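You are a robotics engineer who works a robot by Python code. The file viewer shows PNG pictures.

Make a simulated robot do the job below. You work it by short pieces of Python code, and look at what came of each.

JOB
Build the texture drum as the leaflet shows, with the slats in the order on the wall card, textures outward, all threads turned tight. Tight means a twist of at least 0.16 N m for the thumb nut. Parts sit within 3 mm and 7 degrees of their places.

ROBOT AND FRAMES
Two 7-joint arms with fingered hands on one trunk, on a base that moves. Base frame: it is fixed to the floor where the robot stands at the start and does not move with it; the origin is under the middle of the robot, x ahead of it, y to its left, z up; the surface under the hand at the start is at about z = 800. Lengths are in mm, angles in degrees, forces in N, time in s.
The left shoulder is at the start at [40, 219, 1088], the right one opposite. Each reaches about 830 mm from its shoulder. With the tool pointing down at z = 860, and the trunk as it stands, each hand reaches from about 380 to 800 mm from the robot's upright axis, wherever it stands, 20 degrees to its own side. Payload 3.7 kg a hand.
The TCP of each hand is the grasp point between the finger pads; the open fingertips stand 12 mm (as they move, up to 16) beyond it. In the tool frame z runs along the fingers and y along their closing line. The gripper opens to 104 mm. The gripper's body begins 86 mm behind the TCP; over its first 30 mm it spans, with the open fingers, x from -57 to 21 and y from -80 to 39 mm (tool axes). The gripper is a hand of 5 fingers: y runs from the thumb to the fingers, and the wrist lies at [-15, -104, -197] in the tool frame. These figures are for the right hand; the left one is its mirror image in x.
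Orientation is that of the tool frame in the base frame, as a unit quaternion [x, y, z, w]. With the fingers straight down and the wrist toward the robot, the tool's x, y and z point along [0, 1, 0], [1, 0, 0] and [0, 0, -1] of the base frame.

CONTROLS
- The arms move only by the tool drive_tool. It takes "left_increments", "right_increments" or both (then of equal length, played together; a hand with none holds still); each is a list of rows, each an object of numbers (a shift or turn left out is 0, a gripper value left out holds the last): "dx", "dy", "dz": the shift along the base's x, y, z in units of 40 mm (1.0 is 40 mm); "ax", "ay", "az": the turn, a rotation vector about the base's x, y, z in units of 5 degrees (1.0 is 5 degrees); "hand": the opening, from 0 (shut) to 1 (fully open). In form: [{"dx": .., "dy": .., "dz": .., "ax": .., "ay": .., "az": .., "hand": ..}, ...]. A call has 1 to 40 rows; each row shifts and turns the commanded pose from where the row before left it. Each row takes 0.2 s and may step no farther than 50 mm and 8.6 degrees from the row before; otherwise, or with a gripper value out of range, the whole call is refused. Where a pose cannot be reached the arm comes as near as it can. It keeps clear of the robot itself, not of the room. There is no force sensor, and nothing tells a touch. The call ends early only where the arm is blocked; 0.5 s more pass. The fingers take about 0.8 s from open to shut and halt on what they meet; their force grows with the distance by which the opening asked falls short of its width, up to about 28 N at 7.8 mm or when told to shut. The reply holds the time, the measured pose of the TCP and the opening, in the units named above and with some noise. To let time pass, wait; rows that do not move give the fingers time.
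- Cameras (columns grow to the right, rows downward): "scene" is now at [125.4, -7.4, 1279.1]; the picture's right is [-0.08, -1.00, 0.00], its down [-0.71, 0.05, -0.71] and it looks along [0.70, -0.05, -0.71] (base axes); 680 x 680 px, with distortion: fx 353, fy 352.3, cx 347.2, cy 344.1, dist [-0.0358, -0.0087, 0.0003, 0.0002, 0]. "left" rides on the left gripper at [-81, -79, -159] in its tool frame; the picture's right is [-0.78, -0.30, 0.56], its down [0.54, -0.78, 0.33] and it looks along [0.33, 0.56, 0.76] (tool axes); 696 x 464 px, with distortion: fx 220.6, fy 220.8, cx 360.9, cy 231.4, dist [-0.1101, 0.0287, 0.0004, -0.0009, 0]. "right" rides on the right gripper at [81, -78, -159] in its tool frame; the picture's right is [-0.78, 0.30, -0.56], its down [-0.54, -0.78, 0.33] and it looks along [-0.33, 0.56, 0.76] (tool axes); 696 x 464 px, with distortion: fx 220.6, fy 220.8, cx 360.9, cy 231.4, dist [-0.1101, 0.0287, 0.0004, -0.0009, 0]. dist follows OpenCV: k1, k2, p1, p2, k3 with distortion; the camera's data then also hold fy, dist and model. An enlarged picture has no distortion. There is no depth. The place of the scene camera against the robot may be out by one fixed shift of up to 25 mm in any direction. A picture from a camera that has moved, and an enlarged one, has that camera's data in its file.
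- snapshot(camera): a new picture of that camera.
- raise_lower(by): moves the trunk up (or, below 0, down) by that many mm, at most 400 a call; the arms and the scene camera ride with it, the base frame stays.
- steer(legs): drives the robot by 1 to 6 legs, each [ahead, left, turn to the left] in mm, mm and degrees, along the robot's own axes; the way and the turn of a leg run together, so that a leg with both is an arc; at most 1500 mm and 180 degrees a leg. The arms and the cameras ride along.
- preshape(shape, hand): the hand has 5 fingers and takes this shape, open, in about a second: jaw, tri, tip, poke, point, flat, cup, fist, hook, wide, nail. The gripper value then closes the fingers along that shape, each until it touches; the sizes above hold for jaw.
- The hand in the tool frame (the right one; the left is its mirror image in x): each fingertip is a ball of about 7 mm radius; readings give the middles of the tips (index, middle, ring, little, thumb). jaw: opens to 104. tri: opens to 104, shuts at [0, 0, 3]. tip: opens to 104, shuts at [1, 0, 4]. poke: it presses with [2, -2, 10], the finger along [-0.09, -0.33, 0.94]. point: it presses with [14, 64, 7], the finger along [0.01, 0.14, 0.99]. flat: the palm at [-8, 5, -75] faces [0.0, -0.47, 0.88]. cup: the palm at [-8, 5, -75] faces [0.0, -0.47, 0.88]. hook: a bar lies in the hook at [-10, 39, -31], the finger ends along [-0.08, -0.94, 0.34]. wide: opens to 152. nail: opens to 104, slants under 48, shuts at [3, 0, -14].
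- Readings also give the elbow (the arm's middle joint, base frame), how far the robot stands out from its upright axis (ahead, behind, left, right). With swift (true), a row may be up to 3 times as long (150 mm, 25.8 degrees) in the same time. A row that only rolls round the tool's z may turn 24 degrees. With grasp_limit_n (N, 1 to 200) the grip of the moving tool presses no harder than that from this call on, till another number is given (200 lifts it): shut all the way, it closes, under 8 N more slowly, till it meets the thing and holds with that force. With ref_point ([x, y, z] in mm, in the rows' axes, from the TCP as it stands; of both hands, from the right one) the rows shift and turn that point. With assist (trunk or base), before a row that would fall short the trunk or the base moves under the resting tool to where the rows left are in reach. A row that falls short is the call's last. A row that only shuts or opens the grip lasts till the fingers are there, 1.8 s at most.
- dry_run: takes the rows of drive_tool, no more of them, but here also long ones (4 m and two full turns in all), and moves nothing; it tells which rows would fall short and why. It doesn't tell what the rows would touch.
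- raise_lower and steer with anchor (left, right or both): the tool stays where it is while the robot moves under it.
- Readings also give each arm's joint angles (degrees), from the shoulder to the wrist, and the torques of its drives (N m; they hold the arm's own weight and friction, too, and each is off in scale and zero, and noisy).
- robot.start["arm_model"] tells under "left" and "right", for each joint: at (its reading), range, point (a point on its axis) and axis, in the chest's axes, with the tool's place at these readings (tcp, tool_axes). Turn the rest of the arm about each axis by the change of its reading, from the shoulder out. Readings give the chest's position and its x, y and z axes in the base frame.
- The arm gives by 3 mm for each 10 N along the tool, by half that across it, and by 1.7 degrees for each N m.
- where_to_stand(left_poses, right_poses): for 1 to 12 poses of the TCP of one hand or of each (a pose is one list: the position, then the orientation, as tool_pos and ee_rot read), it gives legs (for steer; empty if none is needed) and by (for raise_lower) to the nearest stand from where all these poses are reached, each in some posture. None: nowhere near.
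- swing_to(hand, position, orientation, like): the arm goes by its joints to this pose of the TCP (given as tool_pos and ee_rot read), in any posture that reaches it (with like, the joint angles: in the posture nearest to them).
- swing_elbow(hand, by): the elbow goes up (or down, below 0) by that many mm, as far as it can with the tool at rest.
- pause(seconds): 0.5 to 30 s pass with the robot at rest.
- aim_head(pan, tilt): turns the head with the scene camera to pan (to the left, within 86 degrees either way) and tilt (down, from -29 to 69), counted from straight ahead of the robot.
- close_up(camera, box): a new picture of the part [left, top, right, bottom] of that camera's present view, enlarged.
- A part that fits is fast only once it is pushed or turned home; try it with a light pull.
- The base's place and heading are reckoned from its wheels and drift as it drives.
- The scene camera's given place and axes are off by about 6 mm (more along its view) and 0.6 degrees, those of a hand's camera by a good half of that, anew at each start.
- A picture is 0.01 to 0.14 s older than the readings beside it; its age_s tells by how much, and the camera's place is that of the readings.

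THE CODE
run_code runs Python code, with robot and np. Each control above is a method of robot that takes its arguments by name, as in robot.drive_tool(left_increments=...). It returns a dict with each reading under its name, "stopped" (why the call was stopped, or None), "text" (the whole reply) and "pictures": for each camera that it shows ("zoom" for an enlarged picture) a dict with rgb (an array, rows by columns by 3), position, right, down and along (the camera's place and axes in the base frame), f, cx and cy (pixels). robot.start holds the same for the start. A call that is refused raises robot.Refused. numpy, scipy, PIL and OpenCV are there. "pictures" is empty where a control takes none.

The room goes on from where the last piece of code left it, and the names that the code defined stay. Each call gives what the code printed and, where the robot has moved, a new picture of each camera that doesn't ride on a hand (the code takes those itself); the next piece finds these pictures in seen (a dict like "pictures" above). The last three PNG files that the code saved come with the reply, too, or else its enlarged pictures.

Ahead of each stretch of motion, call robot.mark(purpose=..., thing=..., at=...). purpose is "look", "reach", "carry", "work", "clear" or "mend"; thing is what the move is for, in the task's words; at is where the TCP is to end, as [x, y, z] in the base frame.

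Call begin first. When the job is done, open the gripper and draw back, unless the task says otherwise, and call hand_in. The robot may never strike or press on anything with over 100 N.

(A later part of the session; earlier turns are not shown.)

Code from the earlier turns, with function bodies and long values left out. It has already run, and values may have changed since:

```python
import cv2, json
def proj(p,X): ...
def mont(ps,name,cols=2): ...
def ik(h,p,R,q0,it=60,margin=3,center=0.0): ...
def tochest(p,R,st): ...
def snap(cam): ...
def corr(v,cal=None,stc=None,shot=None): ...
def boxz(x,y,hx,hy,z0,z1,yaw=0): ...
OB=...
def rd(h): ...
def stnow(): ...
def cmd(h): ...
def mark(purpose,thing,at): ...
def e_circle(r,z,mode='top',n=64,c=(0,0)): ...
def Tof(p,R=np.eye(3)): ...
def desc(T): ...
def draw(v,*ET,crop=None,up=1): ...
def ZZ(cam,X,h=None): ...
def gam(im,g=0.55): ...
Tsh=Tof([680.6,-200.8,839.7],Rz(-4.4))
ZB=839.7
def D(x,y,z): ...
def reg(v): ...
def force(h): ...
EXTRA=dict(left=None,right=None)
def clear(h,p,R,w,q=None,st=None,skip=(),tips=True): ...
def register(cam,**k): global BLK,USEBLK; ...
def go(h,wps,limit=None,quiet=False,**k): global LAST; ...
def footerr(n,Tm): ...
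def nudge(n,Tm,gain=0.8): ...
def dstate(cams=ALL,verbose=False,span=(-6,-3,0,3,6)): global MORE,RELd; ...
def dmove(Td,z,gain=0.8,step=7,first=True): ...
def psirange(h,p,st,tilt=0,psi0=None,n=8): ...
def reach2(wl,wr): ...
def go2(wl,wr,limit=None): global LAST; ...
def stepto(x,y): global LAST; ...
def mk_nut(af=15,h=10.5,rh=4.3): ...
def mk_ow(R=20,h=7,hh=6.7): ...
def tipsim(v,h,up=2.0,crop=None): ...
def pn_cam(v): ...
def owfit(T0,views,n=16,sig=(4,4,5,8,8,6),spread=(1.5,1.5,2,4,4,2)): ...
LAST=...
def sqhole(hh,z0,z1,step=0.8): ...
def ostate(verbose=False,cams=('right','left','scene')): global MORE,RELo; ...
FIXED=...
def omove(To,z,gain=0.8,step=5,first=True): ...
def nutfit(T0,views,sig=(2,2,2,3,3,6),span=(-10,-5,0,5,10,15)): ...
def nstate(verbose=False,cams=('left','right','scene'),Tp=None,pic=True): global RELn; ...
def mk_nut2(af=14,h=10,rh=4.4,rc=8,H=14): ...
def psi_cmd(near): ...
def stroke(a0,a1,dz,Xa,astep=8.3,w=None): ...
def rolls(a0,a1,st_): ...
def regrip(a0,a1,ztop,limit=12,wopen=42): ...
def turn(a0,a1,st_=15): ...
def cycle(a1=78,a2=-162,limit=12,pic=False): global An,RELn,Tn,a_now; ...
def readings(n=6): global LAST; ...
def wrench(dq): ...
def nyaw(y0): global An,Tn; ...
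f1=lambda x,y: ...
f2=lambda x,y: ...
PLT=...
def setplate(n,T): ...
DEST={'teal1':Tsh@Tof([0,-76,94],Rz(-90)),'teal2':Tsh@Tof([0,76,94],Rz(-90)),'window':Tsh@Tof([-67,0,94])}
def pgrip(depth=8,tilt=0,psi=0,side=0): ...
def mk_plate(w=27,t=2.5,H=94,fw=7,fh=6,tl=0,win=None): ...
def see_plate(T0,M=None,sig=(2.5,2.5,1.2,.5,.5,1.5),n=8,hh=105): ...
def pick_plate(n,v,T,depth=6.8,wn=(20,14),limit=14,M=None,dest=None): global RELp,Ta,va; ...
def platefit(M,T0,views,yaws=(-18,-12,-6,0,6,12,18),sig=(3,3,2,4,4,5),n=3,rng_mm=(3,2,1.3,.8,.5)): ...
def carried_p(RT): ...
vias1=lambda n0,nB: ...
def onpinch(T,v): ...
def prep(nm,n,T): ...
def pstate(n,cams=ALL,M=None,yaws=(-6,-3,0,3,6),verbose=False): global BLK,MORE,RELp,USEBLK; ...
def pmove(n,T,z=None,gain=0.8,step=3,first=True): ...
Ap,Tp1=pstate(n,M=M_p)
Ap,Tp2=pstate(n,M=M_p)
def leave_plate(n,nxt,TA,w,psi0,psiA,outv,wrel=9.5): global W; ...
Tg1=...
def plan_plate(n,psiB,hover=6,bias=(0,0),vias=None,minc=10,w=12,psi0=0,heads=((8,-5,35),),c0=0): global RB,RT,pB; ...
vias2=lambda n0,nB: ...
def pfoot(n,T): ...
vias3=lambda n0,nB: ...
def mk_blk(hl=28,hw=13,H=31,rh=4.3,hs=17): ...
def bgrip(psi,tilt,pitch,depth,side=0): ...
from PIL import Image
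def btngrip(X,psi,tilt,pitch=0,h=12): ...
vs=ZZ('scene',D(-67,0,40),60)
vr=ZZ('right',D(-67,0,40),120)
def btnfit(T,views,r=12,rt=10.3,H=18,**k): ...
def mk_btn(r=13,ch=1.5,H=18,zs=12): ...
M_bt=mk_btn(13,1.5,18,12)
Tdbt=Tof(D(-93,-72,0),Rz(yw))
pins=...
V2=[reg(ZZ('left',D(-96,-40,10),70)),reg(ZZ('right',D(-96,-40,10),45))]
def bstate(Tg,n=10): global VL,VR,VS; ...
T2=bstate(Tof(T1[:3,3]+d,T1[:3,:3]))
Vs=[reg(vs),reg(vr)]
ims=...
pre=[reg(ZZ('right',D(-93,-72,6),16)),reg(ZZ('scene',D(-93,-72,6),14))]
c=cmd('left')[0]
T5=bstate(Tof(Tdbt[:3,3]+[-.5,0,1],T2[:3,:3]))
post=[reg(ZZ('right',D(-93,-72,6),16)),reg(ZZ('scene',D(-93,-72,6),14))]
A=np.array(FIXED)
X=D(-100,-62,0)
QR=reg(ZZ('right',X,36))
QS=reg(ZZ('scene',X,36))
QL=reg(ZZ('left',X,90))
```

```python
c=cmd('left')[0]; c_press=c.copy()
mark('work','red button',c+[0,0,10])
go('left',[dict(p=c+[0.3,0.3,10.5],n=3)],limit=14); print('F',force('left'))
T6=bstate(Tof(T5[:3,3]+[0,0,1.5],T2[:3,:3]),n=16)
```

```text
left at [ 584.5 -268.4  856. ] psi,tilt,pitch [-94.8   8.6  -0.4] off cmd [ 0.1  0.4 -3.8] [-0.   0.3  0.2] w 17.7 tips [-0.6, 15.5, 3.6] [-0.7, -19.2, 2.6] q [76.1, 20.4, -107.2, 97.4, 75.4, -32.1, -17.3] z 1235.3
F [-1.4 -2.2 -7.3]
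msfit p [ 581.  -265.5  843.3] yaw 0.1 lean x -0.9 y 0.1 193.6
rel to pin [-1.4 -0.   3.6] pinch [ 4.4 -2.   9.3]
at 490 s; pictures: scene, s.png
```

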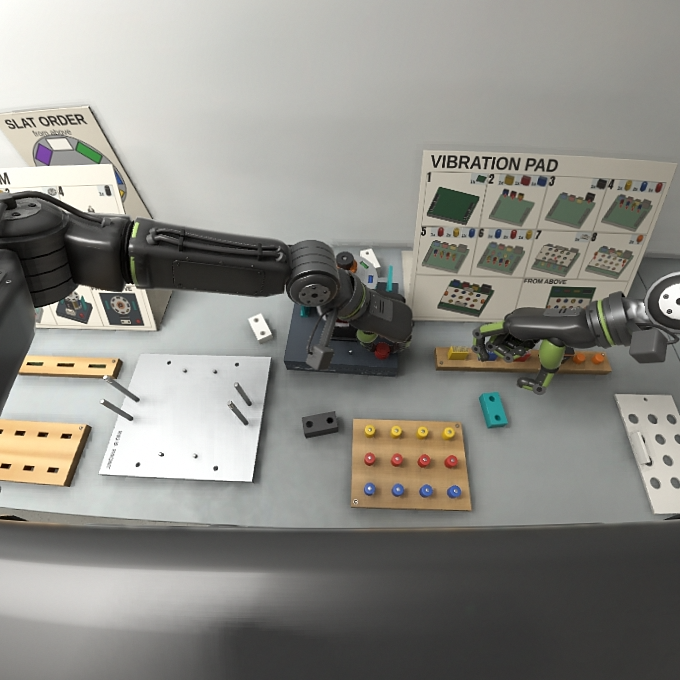

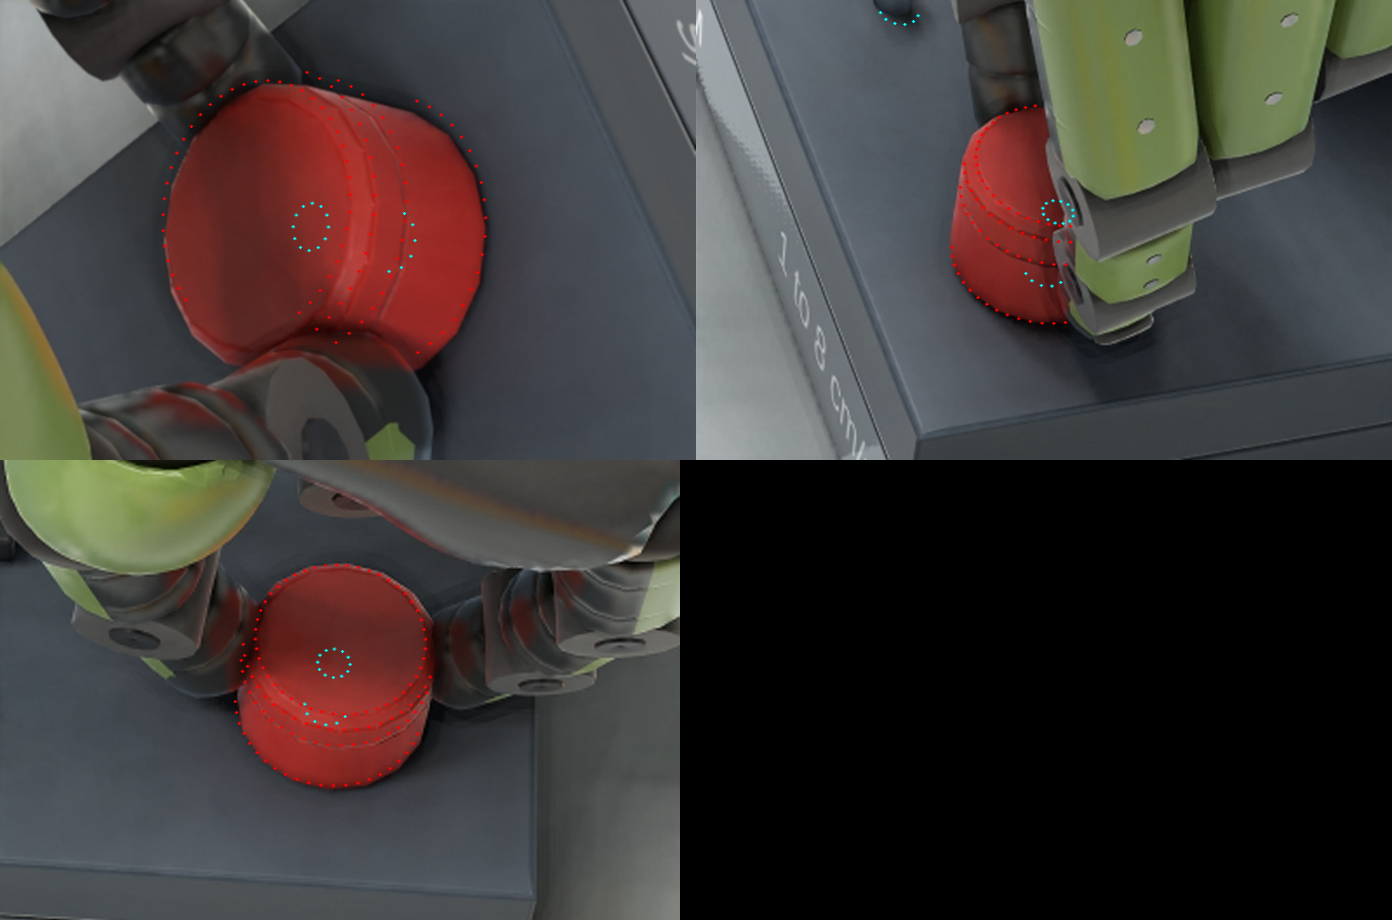

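```python
now=[reg(ZZ('right',D(-93,-72,6),16)),reg(ZZ('scene',D(-93,-72,6),14))]
def redmask(v):
    a=v['rgb'].astype(float); return (a[...,0]-0.5*(a[...,1]+a[...,2]))
def warp_to(v,ref,X):
    # resample v into ref's view through the plane at X facing the camera
    H,W_=ref['rgb'].shape[:2]; uu,vv=np.meshgrid(np.arange(W_),np.arange(H))
    d=((uu-ref['cx'])/ref['f'])[...,None]*ref['right']+((vv-ref['cy'])/ref['f'])[...,None]*ref['down']+ref['along']
    Pw=ref['position']+d*((X-ref['position'])@ref['along']); u=proj(v,Pw.reshape(-1,3)).reshape(H,W_,2).astype(np.float32)
    return cv2.remap(v['rgb'],u[...,0],u[...,1],cv2.INTER_LINEAR)
ims=[]
for k in range(2):
    a=post[k]['rgb']; b=warp_to(now[k],post[k],D(-93,-72,6))
    g=lambda im:cv2.cvtColor(im,cv2.COLOR_RGB2GRAY)*0.6+0.4*im[...,0]
    ims.append(np.clip(np.stack([g(a),g(b),g(b)],-1)*1.6,0,255).astype(np.uint8))
mont(ims,'s.png')
```

```text
at 490 s; pictures: s.png
```

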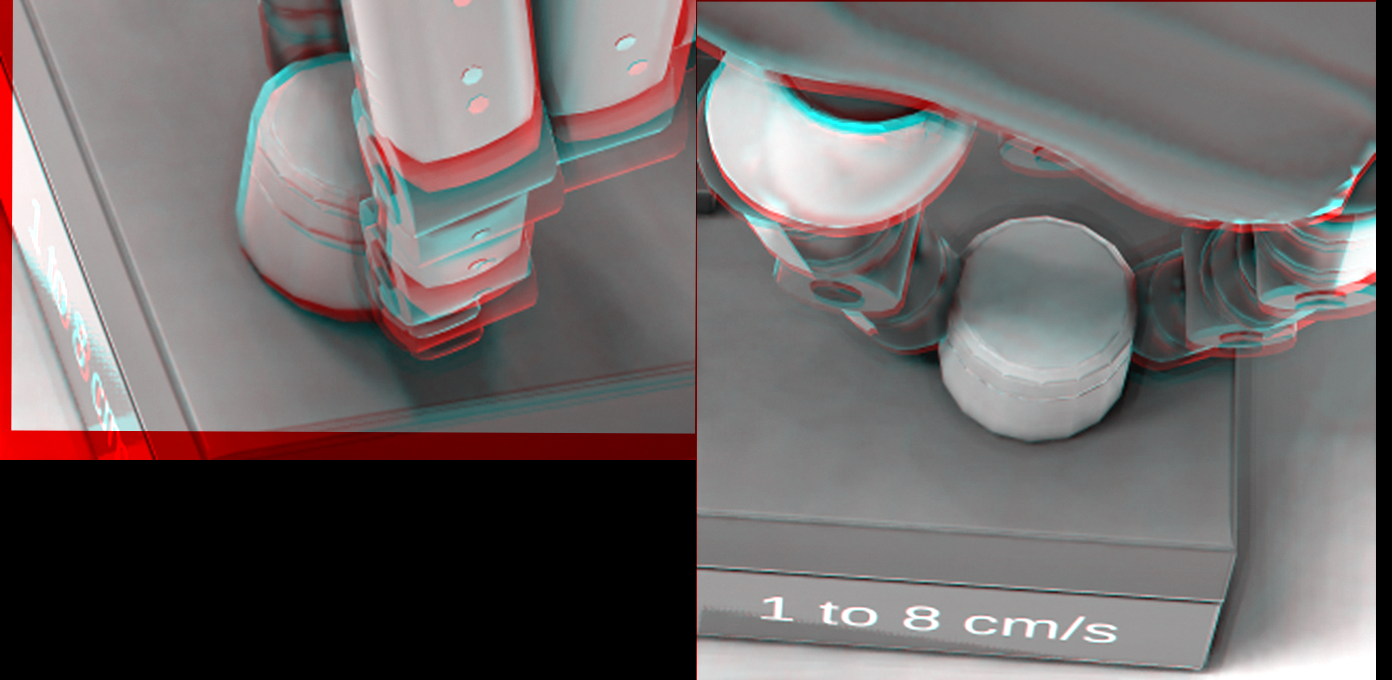

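```python
a=post[0]['rgb']; b=warp_to(now[0],post[0],D(-93,-72,6))
def gmag(im):
    g=cv2.GaussianBlur(im.astype(np.float32),(0,0),1.5); gx=cv2.Sobel(g,-1,1,0); gy=cv2.Sobel(g,-1,0,1); return np.sqrt((gx**2+gy**2).sum(2))
ga,gb=gmag(a),gmag(b)
def bestshift(regs,R=18):
    out=np.zeros((2*R+1,2*R+1))
    for (x0,y0,x1,y1) in regs:
        t=gb[y0:y1,x0:x1]; s=np.pad(ga,R,mode='edge')[y0:y1+2*R,x0:x1+2*R]; out+=cv2.matchTemplate(s,t,cv2.TM_CCOEFF_NORMED)
    j,i=np.unravel_index(out.argmax(),out.shape); return i-R,j-R,out.max()/len(regs)
print('base',bestshift([(40,150,200,420),(400,365,680,425)]),'button',bestshift([(225,45,340,330)]),'finger',bestshift([(400,50,560,350)],34))
dx,dy,_=bestshift([(40,150,200,420),(400,365,680,425)])
b2=cv2.warpAffine(b,np.float32([[1,0,dx],[0,1,dy]]),b.shape[1::-1])
Image.fromarray(np.clip(np.stack([g(a),g(b2),g(b2)],-1)*1.6,0,255).astype(np.uint8)).save('s.png')
```

```text
base (np.int64(5), np.int64(15), np.float64(0.8996050357818604)) button (np.int64(7), np.int64(10), np.float64(0.9378108382225037)) finger (np.int64(7), np.int64(29), np.float64(0.7870782613754272))
at 490 s; pictures: s.png
```

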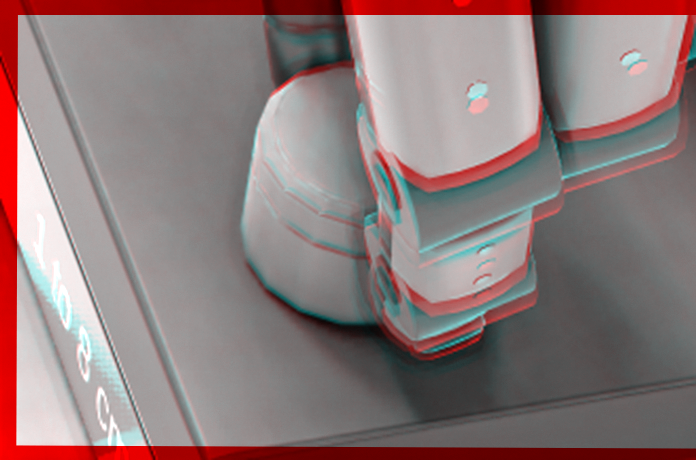

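```python
c=cmd('left')[0]
go('left',[dict(p=c+[0,0,4],n=2)],limit=14); print('F',force('left'))
for cam in ('right','scene'): register(cam,verbose=False)
now2=[reg(ZZ('right',D(-93,-72,6),16)),reg(ZZ('scene',D(-93,-72,6),14))]
b=warp_to(now2[0],post[0],D(-93,-72,6)); gb=gmag(b)
print('base',bestshift([(40,150,200,420),(400,365,680,425)]),'button',bestshift([(225,45,340,330)],40),'finger',bestshift([(400,50,560,320)],60))
dx,dy,_=bestshift([(40,150,200,420),(400,365,680,425)])
b2=cv2.warpAffine(b,np.float32([[1,0,dx],[0,1,dy]]),b.shape[1::-1])
mont([np.clip(np.stack([g(a),g(b2),g(b2)],-1)*1.6,0,255).astype(np.uint8),now2[0]],'s.png')
```

```text
left at [ 584.9 -268.9  861.2] psi,tilt,pitch [-94.8   8.9  -0.5] off cmd [ 0.5 -0.1 -2.6] [-0.2  0.1  0.2] w 18.7 tips [-3.5, 15.0, 4.5] [-0.7, -19.2, 2.6] q [76.6, 20.7, -106.8, 97.9, 75.6, -32.4, -17.0] z 1235.4
F [-0.5 -2.4 -2. ]
base (np.int64(1), np.int64(3), np.float64(0.8783470392227173)) button (np.int64(-5), np.int64(40), np.float64(0.6690835952758789)) finger (np.int64(-3), np.int64(60), np.float64(0.5199515223503113))
at 491 s; pictures: scene, s.png
```

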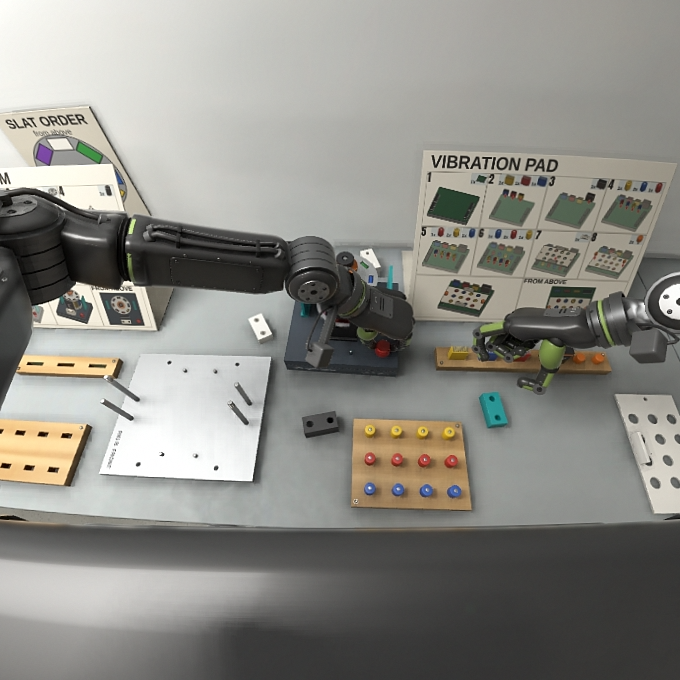

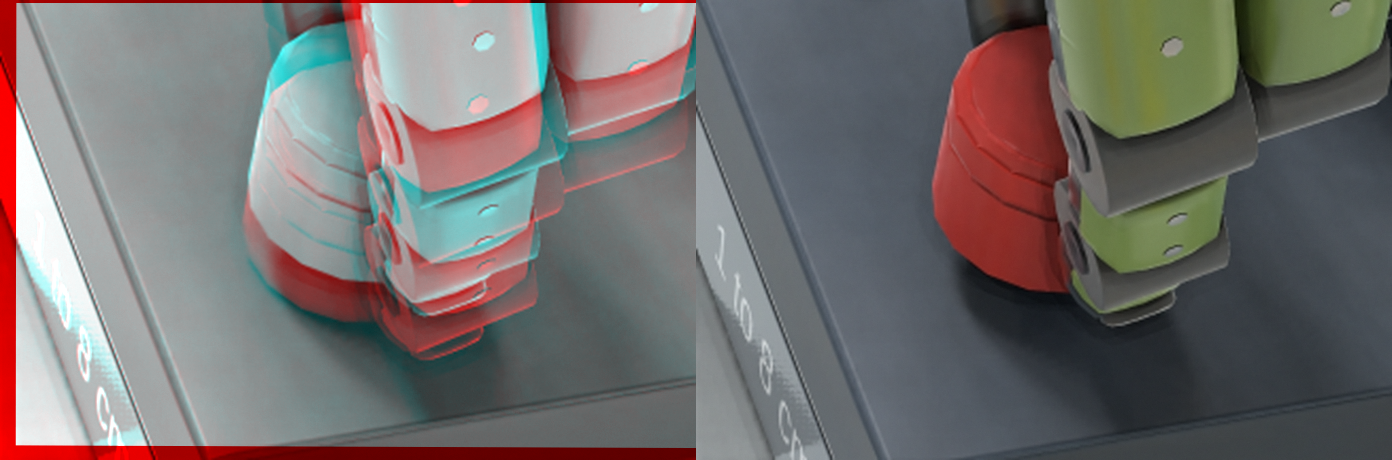

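```python
ref=V2[1]
Xp=D(-93,-72,0)
def crop_on(v,X,hh=22,n=440):
    d=X-v['position']; dist=np.linalg.norm(d); al=d/dist; rt=np.cross(al,[0,0,1]); rt/=np.linalg.norm(rt); dn=np.cross(al,rt)
    r=dict(rgb=np.zeros((n,n,3),np.uint8),position=v['position'],along=al,right=rt,down=dn,f=n/2/hh*dist,cx=n/2-.5,cy=n/2-.5)
    r['rgb']=warp_to(v,r,X); return r
print('elev',np.degrees(np.arcsin((ref['position']-Xp)[2]/np.linalg.norm(ref['position']-Xp))),ref['position'])
A_=crop_on(ref,D(-100,-62,0),55,660); B_=crop_on(QR,D(-100,-62,0),55,660)
ga,gb=gmag(A_['rgb']),gmag(B_['rgb'])
mont([gam(A_['rgb']) if False else A_['rgb'],B_['rgb']],'s.png')
```

```text
elev 45.75518926342558 [ 446.  -483.1 1103.4]
at 491 s; pictures: s.png
```

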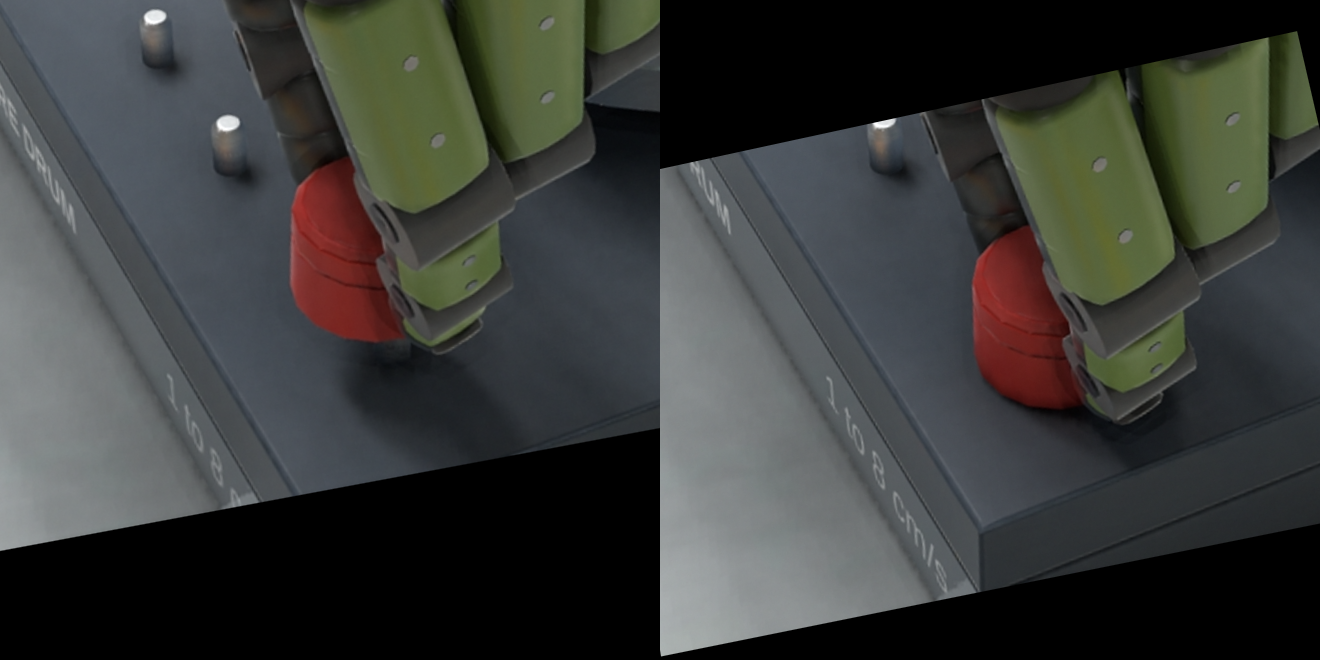

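```python
def en(im,k=0.55): return (255*(im/255.)**k).astype(np.uint8)
A2=crop_on(ref,Xp,22,660); B2=crop_on(QR,Xp,22,660)
A3=crop_on(ref,D(-98,-17,0),11,330); B3=crop_on(QR,D(-98,-17,0),11,330)
ims=[]
for q,X,rs in ((A2,Xp,(3,)),(B2,Xp,(3,12.8)),(A3,D(-98,-17,0),(3,)),(B3,D(-98,-17,0),(3,))):
    im=en(q['rgb']).copy()
    for r_ in rs:
        an=np.linspace(0,2*np.pi,40); 
        for u in proj(q,X+np.c_[np.cos(an),np.sin(an),0*an]*r_): cv2.circle(im,(int(u[0]),int(u[1])),1,(0,255,255),-1)
    ims.append(im)
mont(ims,'s.png')
```

```text
at 491 s; pictures: s.png
```

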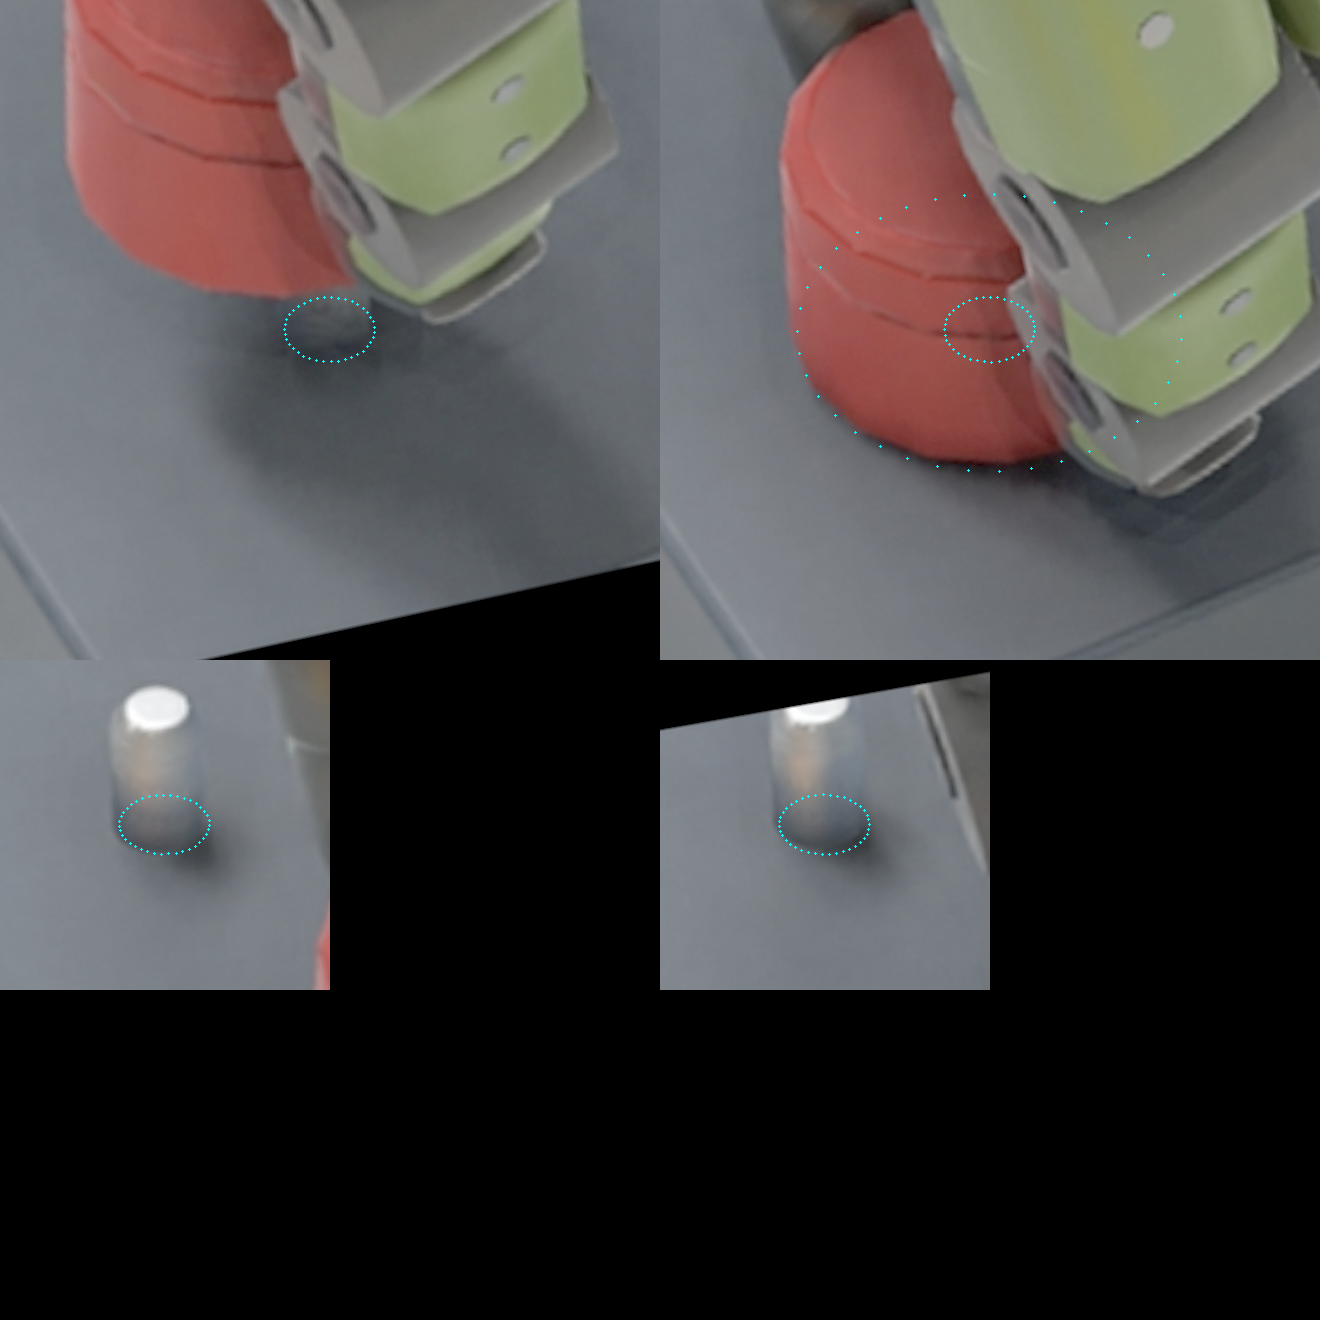

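```python
c=cmd('left')[0]
mark('work','red button',c+[0,0,9])
go('left',[dict(p=c+[0,0,8.5],n=2)],limit=12); print('F',force('left'))
T7=bstate(Tof(Tdbt[:3,3]+[0,0,15],T2[:3,:3]),n=20)
```

```text
left at [ 584.7 -268.1  871.7] psi,tilt,pitch [-94.7   8.8  -0.5] off cmd [ 0.3  0.7 -0.6] [-0.2  0.2  0.3] w 17.8 tips [0.0, 14.9, 4.2] [-0.7, -19.2, 2.6] q [78.4, 20.6, -107.5, 98.9, 76.3, -32.3, -16.0] z 1234.9
F [ 0.  -1.4 -1.1]
msfit p [ 582.6 -265.9  855.9] yaw 0.1 lean x -0.5 y 0.4 206.4
rel to pin [ 0.3 -0.4 16.2] pinch [ 2.4 -2.3 10.1]
at 491 s; pictures: scene, s.png
```

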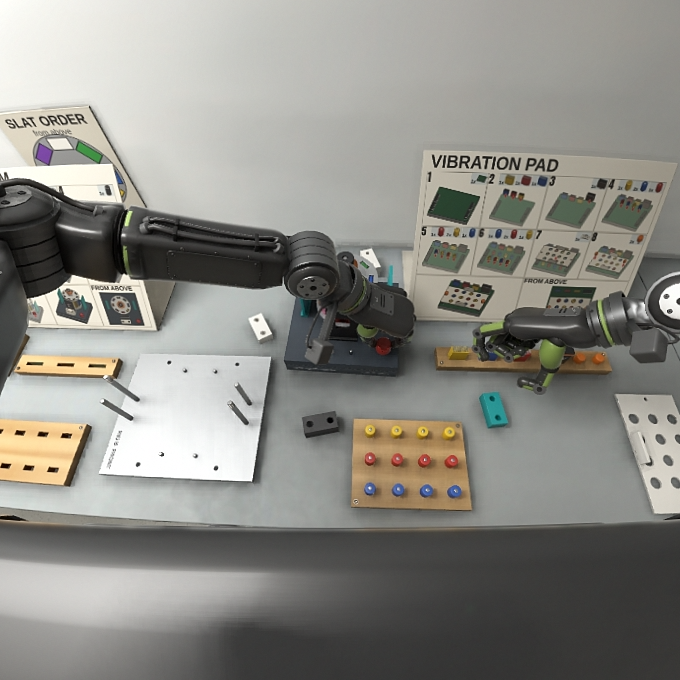

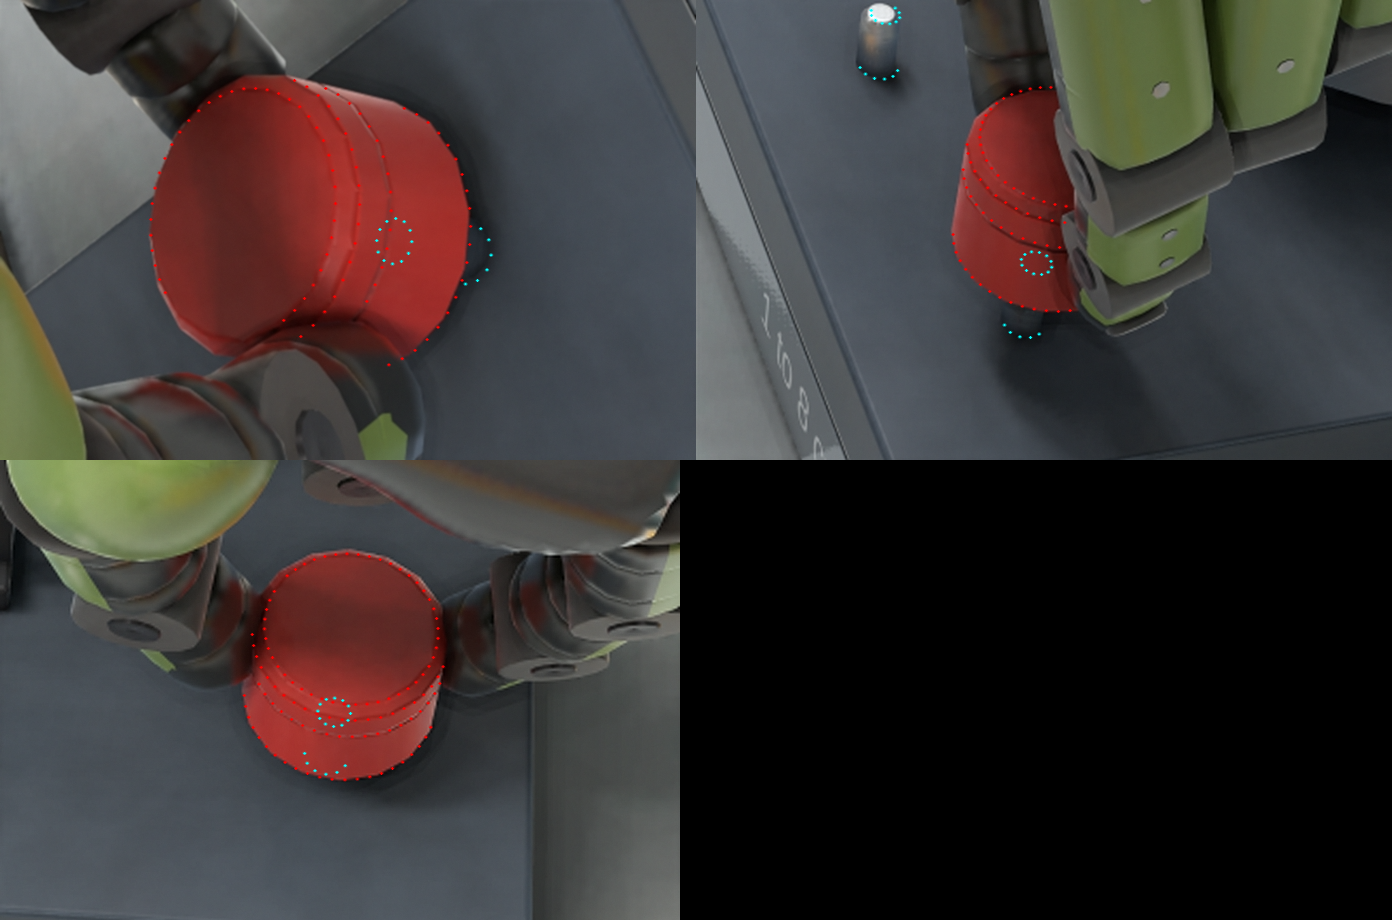

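```python
c=cmd('left')[0]; print(c-c_press)
mark('work','red button',c_press)
go('left',[dict(p=c+[-0.2,0,-11],n=4)],limit=16); F=force('left'); print('F',F)
if F[2]<4:
    go('left',[dict(p=c_press+[0.2,0.2,0],n=4)],limit=20); print('F',force('left'))
for cam in ('right','scene'): register(cam,verbose=False)
QR2=reg(ZZ('right',D(-100,-55,0),40)); QS2=reg(ZZ('scene',D(-100,-55,0),36))
def flush(q):
    ims=[]
    for X,rs,hh,n in ((Xp,(12.8,),22,660),(D(-98,-17,0),(3,),11,330)):
        z=crop_on(q,X,hh,n); im=en(z['rgb']).copy()
        for r_ in rs:
            an=np.linspace(0,2*np.pi,40)
            for u in proj(z,X+np.c_[np.cos(an),np.sin(an),0*an]*r_): cv2.circle(im,(int(u[0]),int(u[1])),1,(0,255,255),-1)
        ims.append(im)
    return ims
mont(flush(QR2),'s.png')
```

```text
[ 0.3  0.3 23. ]
left at [ 584.5 -269.8  859.5] psi,tilt,pitch [-94.7   8.8  -0.5] off cmd [ 0.3 -1.  -1.8] [-0.2  0.2  0.3] w 17.7 tips [0.0, 14.9, 4.2] [-1.9, -19.4, 2.6] q [77.2, 20.3, -107.9, 97.6, 76.0, -31.6, -16.9] z 1234.9
F [-1.4  0.3  0.9]
left at [ 585.3 -269.5  853.5] psi,tilt,pitch [-94.6   9.   -0.9] off cmd [ 1.  -0.6  4.2] [-0.5 -0.   0.4] w 17.2 tips [-2.5, 14.0, 4.1] [-1.6, -19.3, 3.2] q [76.3, 20.0, -108.0, 96.8, 75.4, -30.9, -17.1] z 1235.5
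F [-1.9  3.  13.3]
at 493 s; pictures: scene, s.png
```

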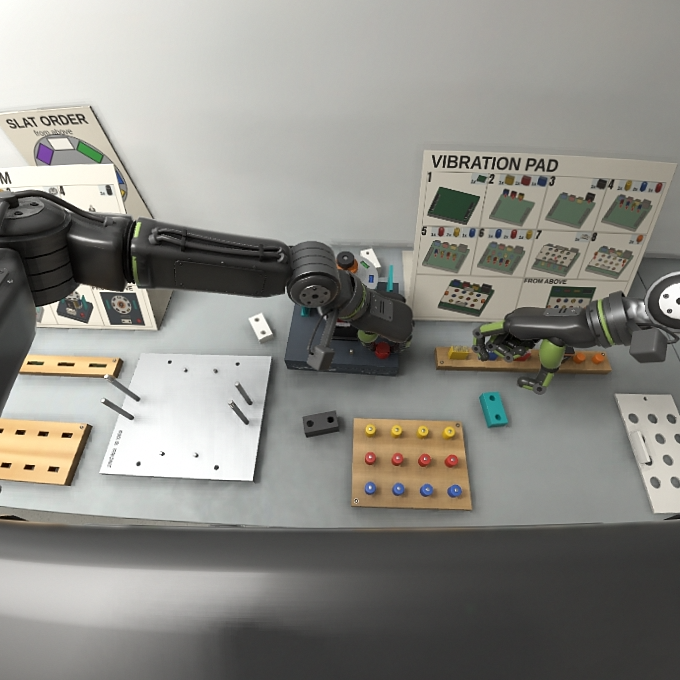

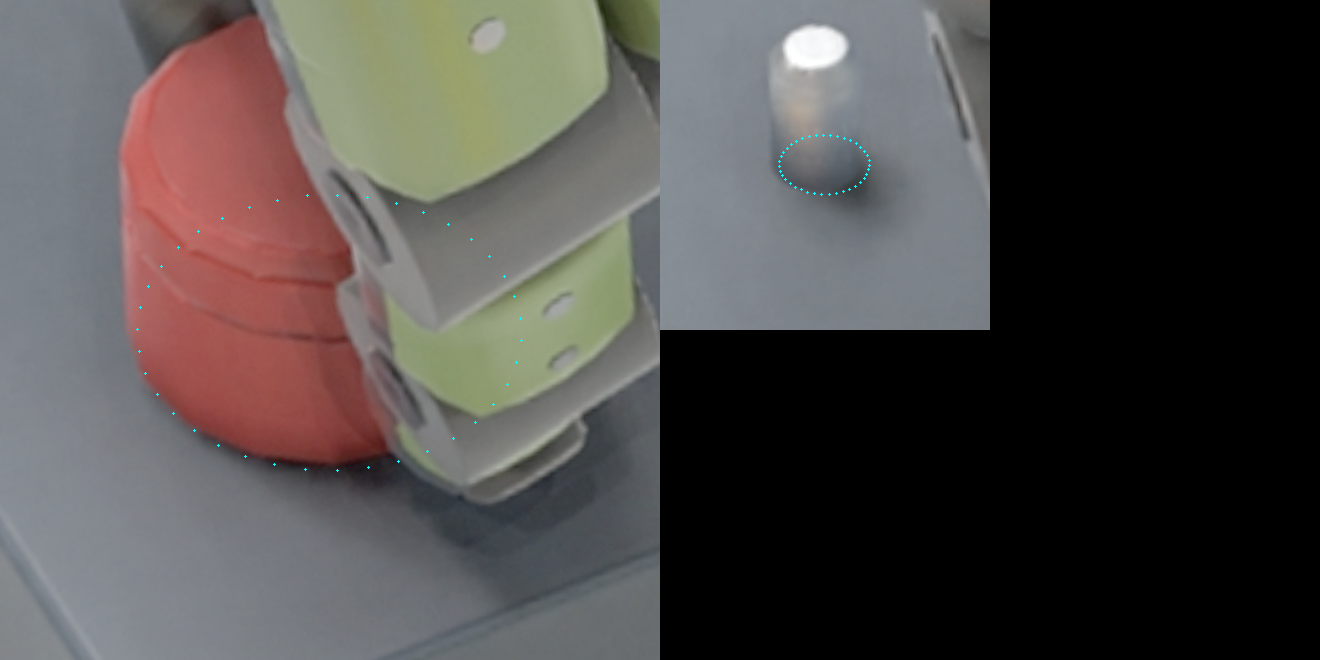

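```python
c=cmd('left')[0]
mark('work','red button',c+[0,0,9.7])
go('left',[dict(p=c+[0,0,9.7],n=3)],limit=14); print('F',force('left'))
for cam in ('right','scene'): register(cam,verbose=False)
QR3=reg(ZZ('right',D(-100,-55,0),40))
mont(flush(QR3),'s.png')
```

```text
left at [ 585.3 -269.6  856.6] psi,tilt,pitch [-94.7   8.7  -0.4] off cmd [ 1.  -0.7 -2.4] [-0.1  0.2  0.3] w 18.0 tips [-2.5, 14.0, 4.1] [-0.9, -20.2, 3.1] q [76.6, 20.2, -107.8, 97.4, 75.3, -31.5, -16.7] z 1236.2
F [ 1.6 -3.2 -6.5]
at 494 s; pictures: scene, s.png
```

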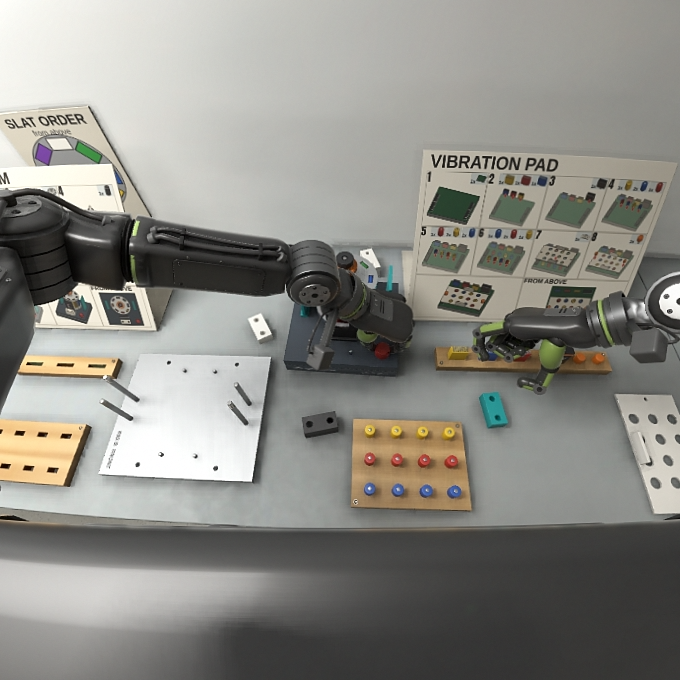

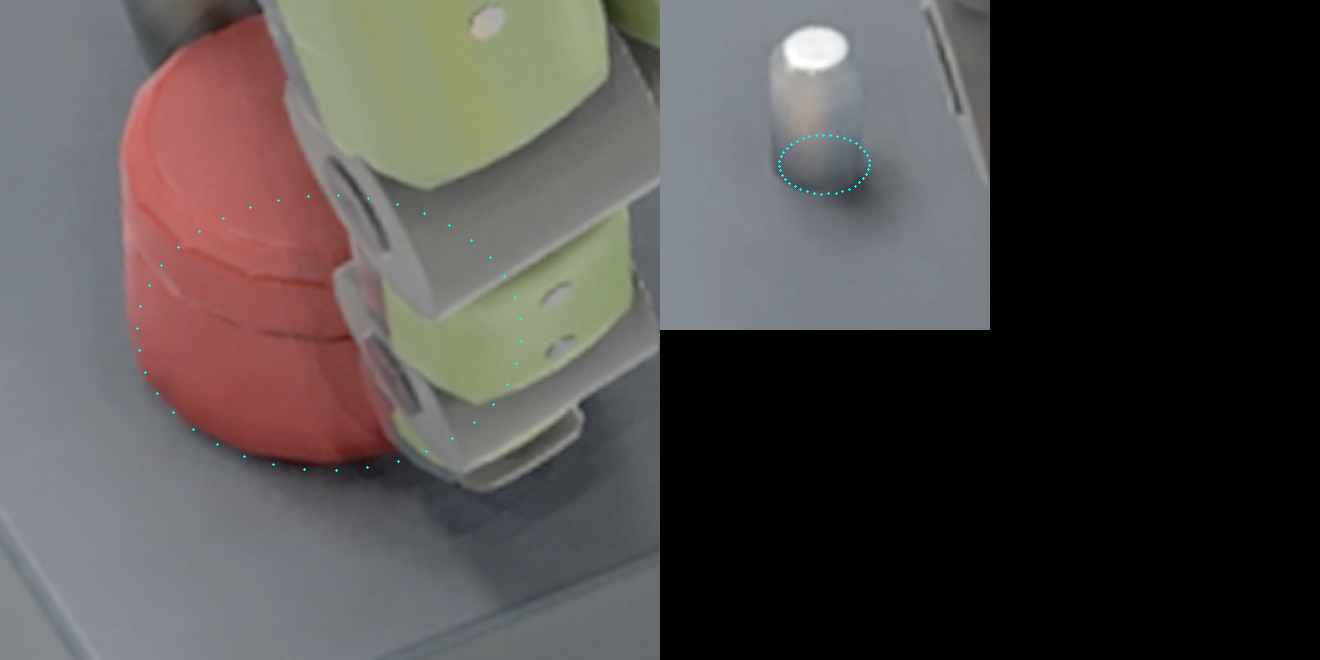

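```python
for n in DEST: print(n,desc(DEST[n]))
ks=list(globals().keys()); print(ks[-150:])
s=snap('right'); Image.fromarray(ZZ('right',D(0,-76,40),110)['rgb']).save('s.png')
```

```text
teal1 p [ 674.8 -276.6  934.7] yaw -94.4 lean x 0.0 y 0.0
teal2 p [ 686.4 -125.   934.7] yaw -94.4 lean x 0.0 y 0.0
window p [ 613.8 -195.7  934.7] yaw -4.4 lean x 0.0 y 0.0
['y0', 'y1', 'x', 'EF', 'wrench', 'nyaw', 'Q0', 'F0', 'y_', 'Q1', 'F1', 'y2', 'Q2', 'F2', 'y3', 'Q3', 'F3', 'y4', 'q3', 'Q4', 'F4', 'y5', 'Tn_final', 'vg1', 'vg2', 'up', 'vg1r', 'f1', 'f2', 'nm', 'mk_plate', 'PLT', 'w_', 'H_', 'fw', 'setplate', 'n_', 'T_', 'y', 'DEST', 'pgrip', 'tilt', 'M_p', 'fh', 'see_plate', 'pick_plate', 'RELp', 'platefit', 'M_ten', 'carried_p', 'plan_plate', 'vias1', 'onpinch', 'M_pt', 'prep', 'pstate', 'Ap', 'Tp_', 'pmove', 'Tp1', 'Tp2', 'leave_plate', 'n2', 'Ag', 'Tg1', 'vias2', 'pfoot', 'gp', 'Te', 'Xt', 'im2', 'vias3', 'c_', 'Xw', 'vw1', 'vw2', 'vw3', 'mk_blk', 'H', 'Hb', 'Tblk', 'M_b', 'yb', 'Tdb', 'bgrip', 'pitch', 'depth', 'A_', 'fl', 'B_', 'c2', 'o2', 'side', 'dpsi', 'o3', 'PB', 'btngrip', 'VS', 'mk_btn', 'btnfit', 'rt', 'ch', 'zs', 'M_bt', 'Tbt', 'RELb', 'Tdbt', 'pr', 'WR', 'pin', 'vs_', 'pins', 'V2', 'bstate', 'Vs', 'ppm', 'hh', 'E', 'pre', 'T5', 'post', 'QR', 'QS', 'QL', 'c_press', 'T6', 'now', 'redmask', 'warp_to', 'gmag', 'ga', 'gb', 'bestshift', 'dx', 'now2', 'ref', 'Xp', 'crop_on', 'en', 'A2', 'B2', 'A3', 'B3', 'rs', 'an', 'T7', 'QR2', 'QS2', 'flush', 'QR3']
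at 494 s; pictures: s.png
```

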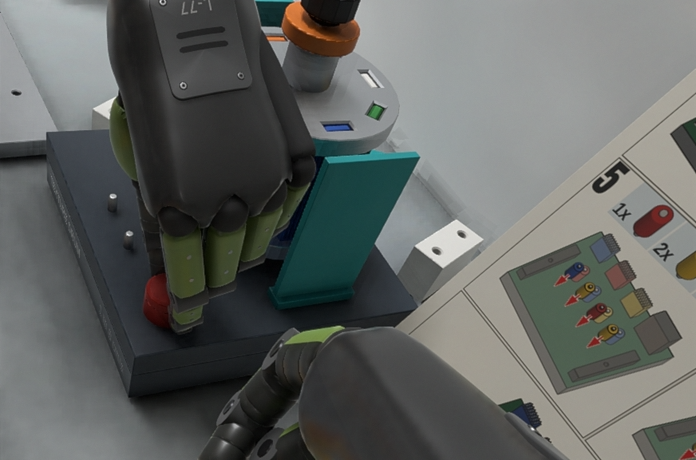

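```python
print(PLT if len(str(PLT))<600 else type(PLT)); print(desc(Tp1),desc(Tp2),desc(Tg1))
OB['btn']=boxz(*D(-93,-72,0)[:2],12,12,ZB,ZB+18.5); EXTRA['left']=None
Xg=DEST['teal1'][:3,3]; st=stnow(); q0=np.array(LAST['left_joint angles'])
for psi,w in ((-94.4,14),(-4.4,66)):
  for tilt in (-20,-10,0,10):
    for pitch in (-10,0,10,20):
        T=Tof(Xg)@bgrip(psi,tilt,pitch,7); pc,Rc=tochest(T[:3,3],T[:3,:3],st); q,e,el=ik('left',pc,Rc,q0,60,center=0.1)
        cl=clear('left',T[:3,3],T[:3,:3],w,q,st,skip=('p_teal1',))[0]; c2=clear('left',T[:3,3],T[:3,:3],w,q,st,tips=False,skip=[n for n in OB if n!='p_teal1'])[0]
        print(psi,tilt,pitch,cl,c2,q.round(),round(e,1))
Image.fromarray(ZZ('right',D(0,-76,10),30)['rgb']).save('s.png')
```

```text
{'teal1': array([[  1. ,   0. ,   0. , 569.4],
       [ -0. ,   1. ,  -0. , 261.3],
       [ -0. ,   0. ,   1. , 911.3],
       [  0. ,   0. ,   0. ,   1. ]]), 'window': array([[  1. ,   0. ,   0. , 572. ],
       [ -0. ,   1. ,  -0. , 325.7],
       [ -0. ,   0. ,   1. , 910.5],
       [  0. ,   0. ,   0. ,   1. ]]), 'teal2': array([[  1. ,   0. ,   0. , 573.7],
       [ -0. ,   1. ,  -0. , 389.5],
       [ -0. ,   0. ,   1. , 911.3],
       [  0. ,   0. ,   0. ,   1. ]])}
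p [ 674.5 -277.3  934.4] yaw -94.2 lean x 0.2 y -0.3 p [ 673.8 -276.6  935.8] yaw -94.4 lean x -0.6 y -0.2 p [ 674.6 -276.8  935.2] yaw -94.4 lean x 0.1 y 0.1
-94.4 -20 -10 (0.6, 'drum90', 1) (11.8, 'p_teal1', 0) [ 70.   5. -77.  46. 118. -73. -57.] 0.0
-94.4 -20 0 (0.5, 'drum90', 1) (12.3, 'p_teal1', 16) [ 74.  -1. -82.  40. 115. -77. -55.] 0.0
-94.4 -20 10 (-1.6, 'vibback', 43) (12.6, 'p_teal1', 16) [ 77.  -9. -86.  29. 112. -83. -56.] 0.0
-94.4 -20 20 (1.4, 'vibback', 43) (12.1, 'p_teal1', 7) [ 79. -20. -90.  13. 108. -90. -60.] 3.3
-94.4 -10 -10 (0.6, 'drum90', 1) (12.3, 'p_teal1', 0) [ 70.  12. -80.  61. 114. -62. -55.] 0.0
-94.4 -10 0 (0.5, 'drum90', 1) (13.0, 'p_teal1', 0) [ 75.   7. -85.  58. 110. -66. -50.] 0.0
-94.4 -10 10 (0.9, 'drum90', 1) (13.6, 'p_teal1', 7) [ 79.   1. -89.  53. 107. -71. -46.] 0.0
-94.4 -10 20 (2.2, 'drum90', 1) (13.3, 'p_teal1', 7) [ 81.  -6. -93.  45. 104. -77. -45.] 0.0
-94.4 0 -10 (0.6, 'drum90', 1) (12.3, 'p_teal1', 0) [ 71.  17. -84.  72. 109. -51. -53.] 0.0
-94.4 0 0 (0.5, 'drum90', 1) (13.0, 'p_teal1', 0) [ 77.  12. -89.  71. 104. -55. -45.] 0.0
-94.4 0 10 (0.9, 'drum90', 1) (13.8, 'p_teal1', 0) [ 80.   7. -93.  68.  99. -61. -38.] 0.0
-94.4 0 20 (2.2, 'drum90', 1) (13.7, 'p_teal1', 7) [ 83.   0. -96.  62.  96. -67. -35.] 0.0
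-94.4 10 -10 (0.6, 'drum90', 1) (12.1, 'p_teal1', 0) [ 73.  21. -89.  82. 101. -41. -50.] 0.0
-94.4 10 0 (0.5, 'drum90', 1) (12.8, 'p_teal1', 0) [ 78.  16. -93.  82.  93. -45. -37.] 0.0
-94.4 10 10 (0.9, 'drum90', 1) (13.7, 'p_teal1', 0) [ 82.  11. -96.  79.  87. -52. -29.] 0.0
-94.4 10 20 (2.2, 'drum90', 1) (13.4, 'p_teal1', 7) [ 84.   4. -97.  75.  84. -61. -24.] 0.0
-4.4 -20 -10 (-7.6, 'nut', 34) (10.5, 'p_teal1', 0) [ 47.  16. -69. 104.  11. -74.  81.] 0.0
-4.4 -20 0 (-6.6, 'ow', 26) (7.8, 'p_teal1', 0) [ 58.  17. -76. 100.  30. -70.  82.] 0.0
-4.4 -20 10 (-4.9, 'ow', 26) (7.1, 'p_teal1', 0) [ 68.  17. -82.  93.  49. -65.  78.] 0.0
-4.4 -20 20 (-3.7, 'ow', 27) (7.8, 'p_teal1', 0) [ 75.  15. -88.  83.  68. -62.  69.] 0.0
-4.4 -10 -10 (-0.9, 'nut', 34) (10.7, 'p_teal1', 0) [ 53.  12. -74. 102.  11. -82.  79.] 0.0
-4.4 -10 0 (2.0, 'ow', 34) (8.0, 'p_teal1', 0) [ 63.  12. -79.  97.  30. -79.  80.] 0.0
-4.4 -10 10 (2.3, 'ow', 26) (7.2, 'p_teal1', 0) [ 71.  12. -84.  89.  48. -75.  77.] 0.0
-4.4 -10 20 (3.9, 'ow', 27) (7.8, 'p_teal1', 0) [ 77.   9. -88.  80.  65. -72.  70.] 0.0
-4.4 0 -10 (7.9, 'nut', 34) (10.9, 'p_teal1', 0) [ 57.   7. -79.  98.  12. -90.  76.] 0.0
-4.4 0 0 (9.6, 'nut', 34) (8.0, 'p_teal1', 0) [ 67.   7. -83.  92.  31. -87.  78.] 0.0
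-4.4 0 10 (11.7, 'nut', 26) (7.1, 'p_teal1', 0) [ 74.   5. -87.  84.  48. -83.  76.] 0.0
-4.4 0 20 (12.8, 'ow', 26) (7.8, 'p_teal1', 0) [ 79.   3. -90.  74.  63. -80.  69.] 0.0
-4.4 10 -10 (19.3, 'nut', 34) (10.6, 'p_teal1', 0) [ 61.   2. -83.  93.  13. -96.  73.] 0.0
-4.4 10 0 (19.0, 'nut', 34) (7.8, 'p_teal1', 0) [ 70.   1. -87.  86.  32. -93.  76.] 0.0
-4.4 10 10 (20.5, 'nut', 26) (7.1, 'p_teal1', 0) [ 76.  -1. -90.  78.  48. -90.  74.] 0.0
-4.4 10 20 (21.9, 'nut', 27) (7.8, 'p_teal1', 0) [ 80.  -4. -92.  67.  62. -87.  68.] 0.0
at 494 s; pictures: s.png
```

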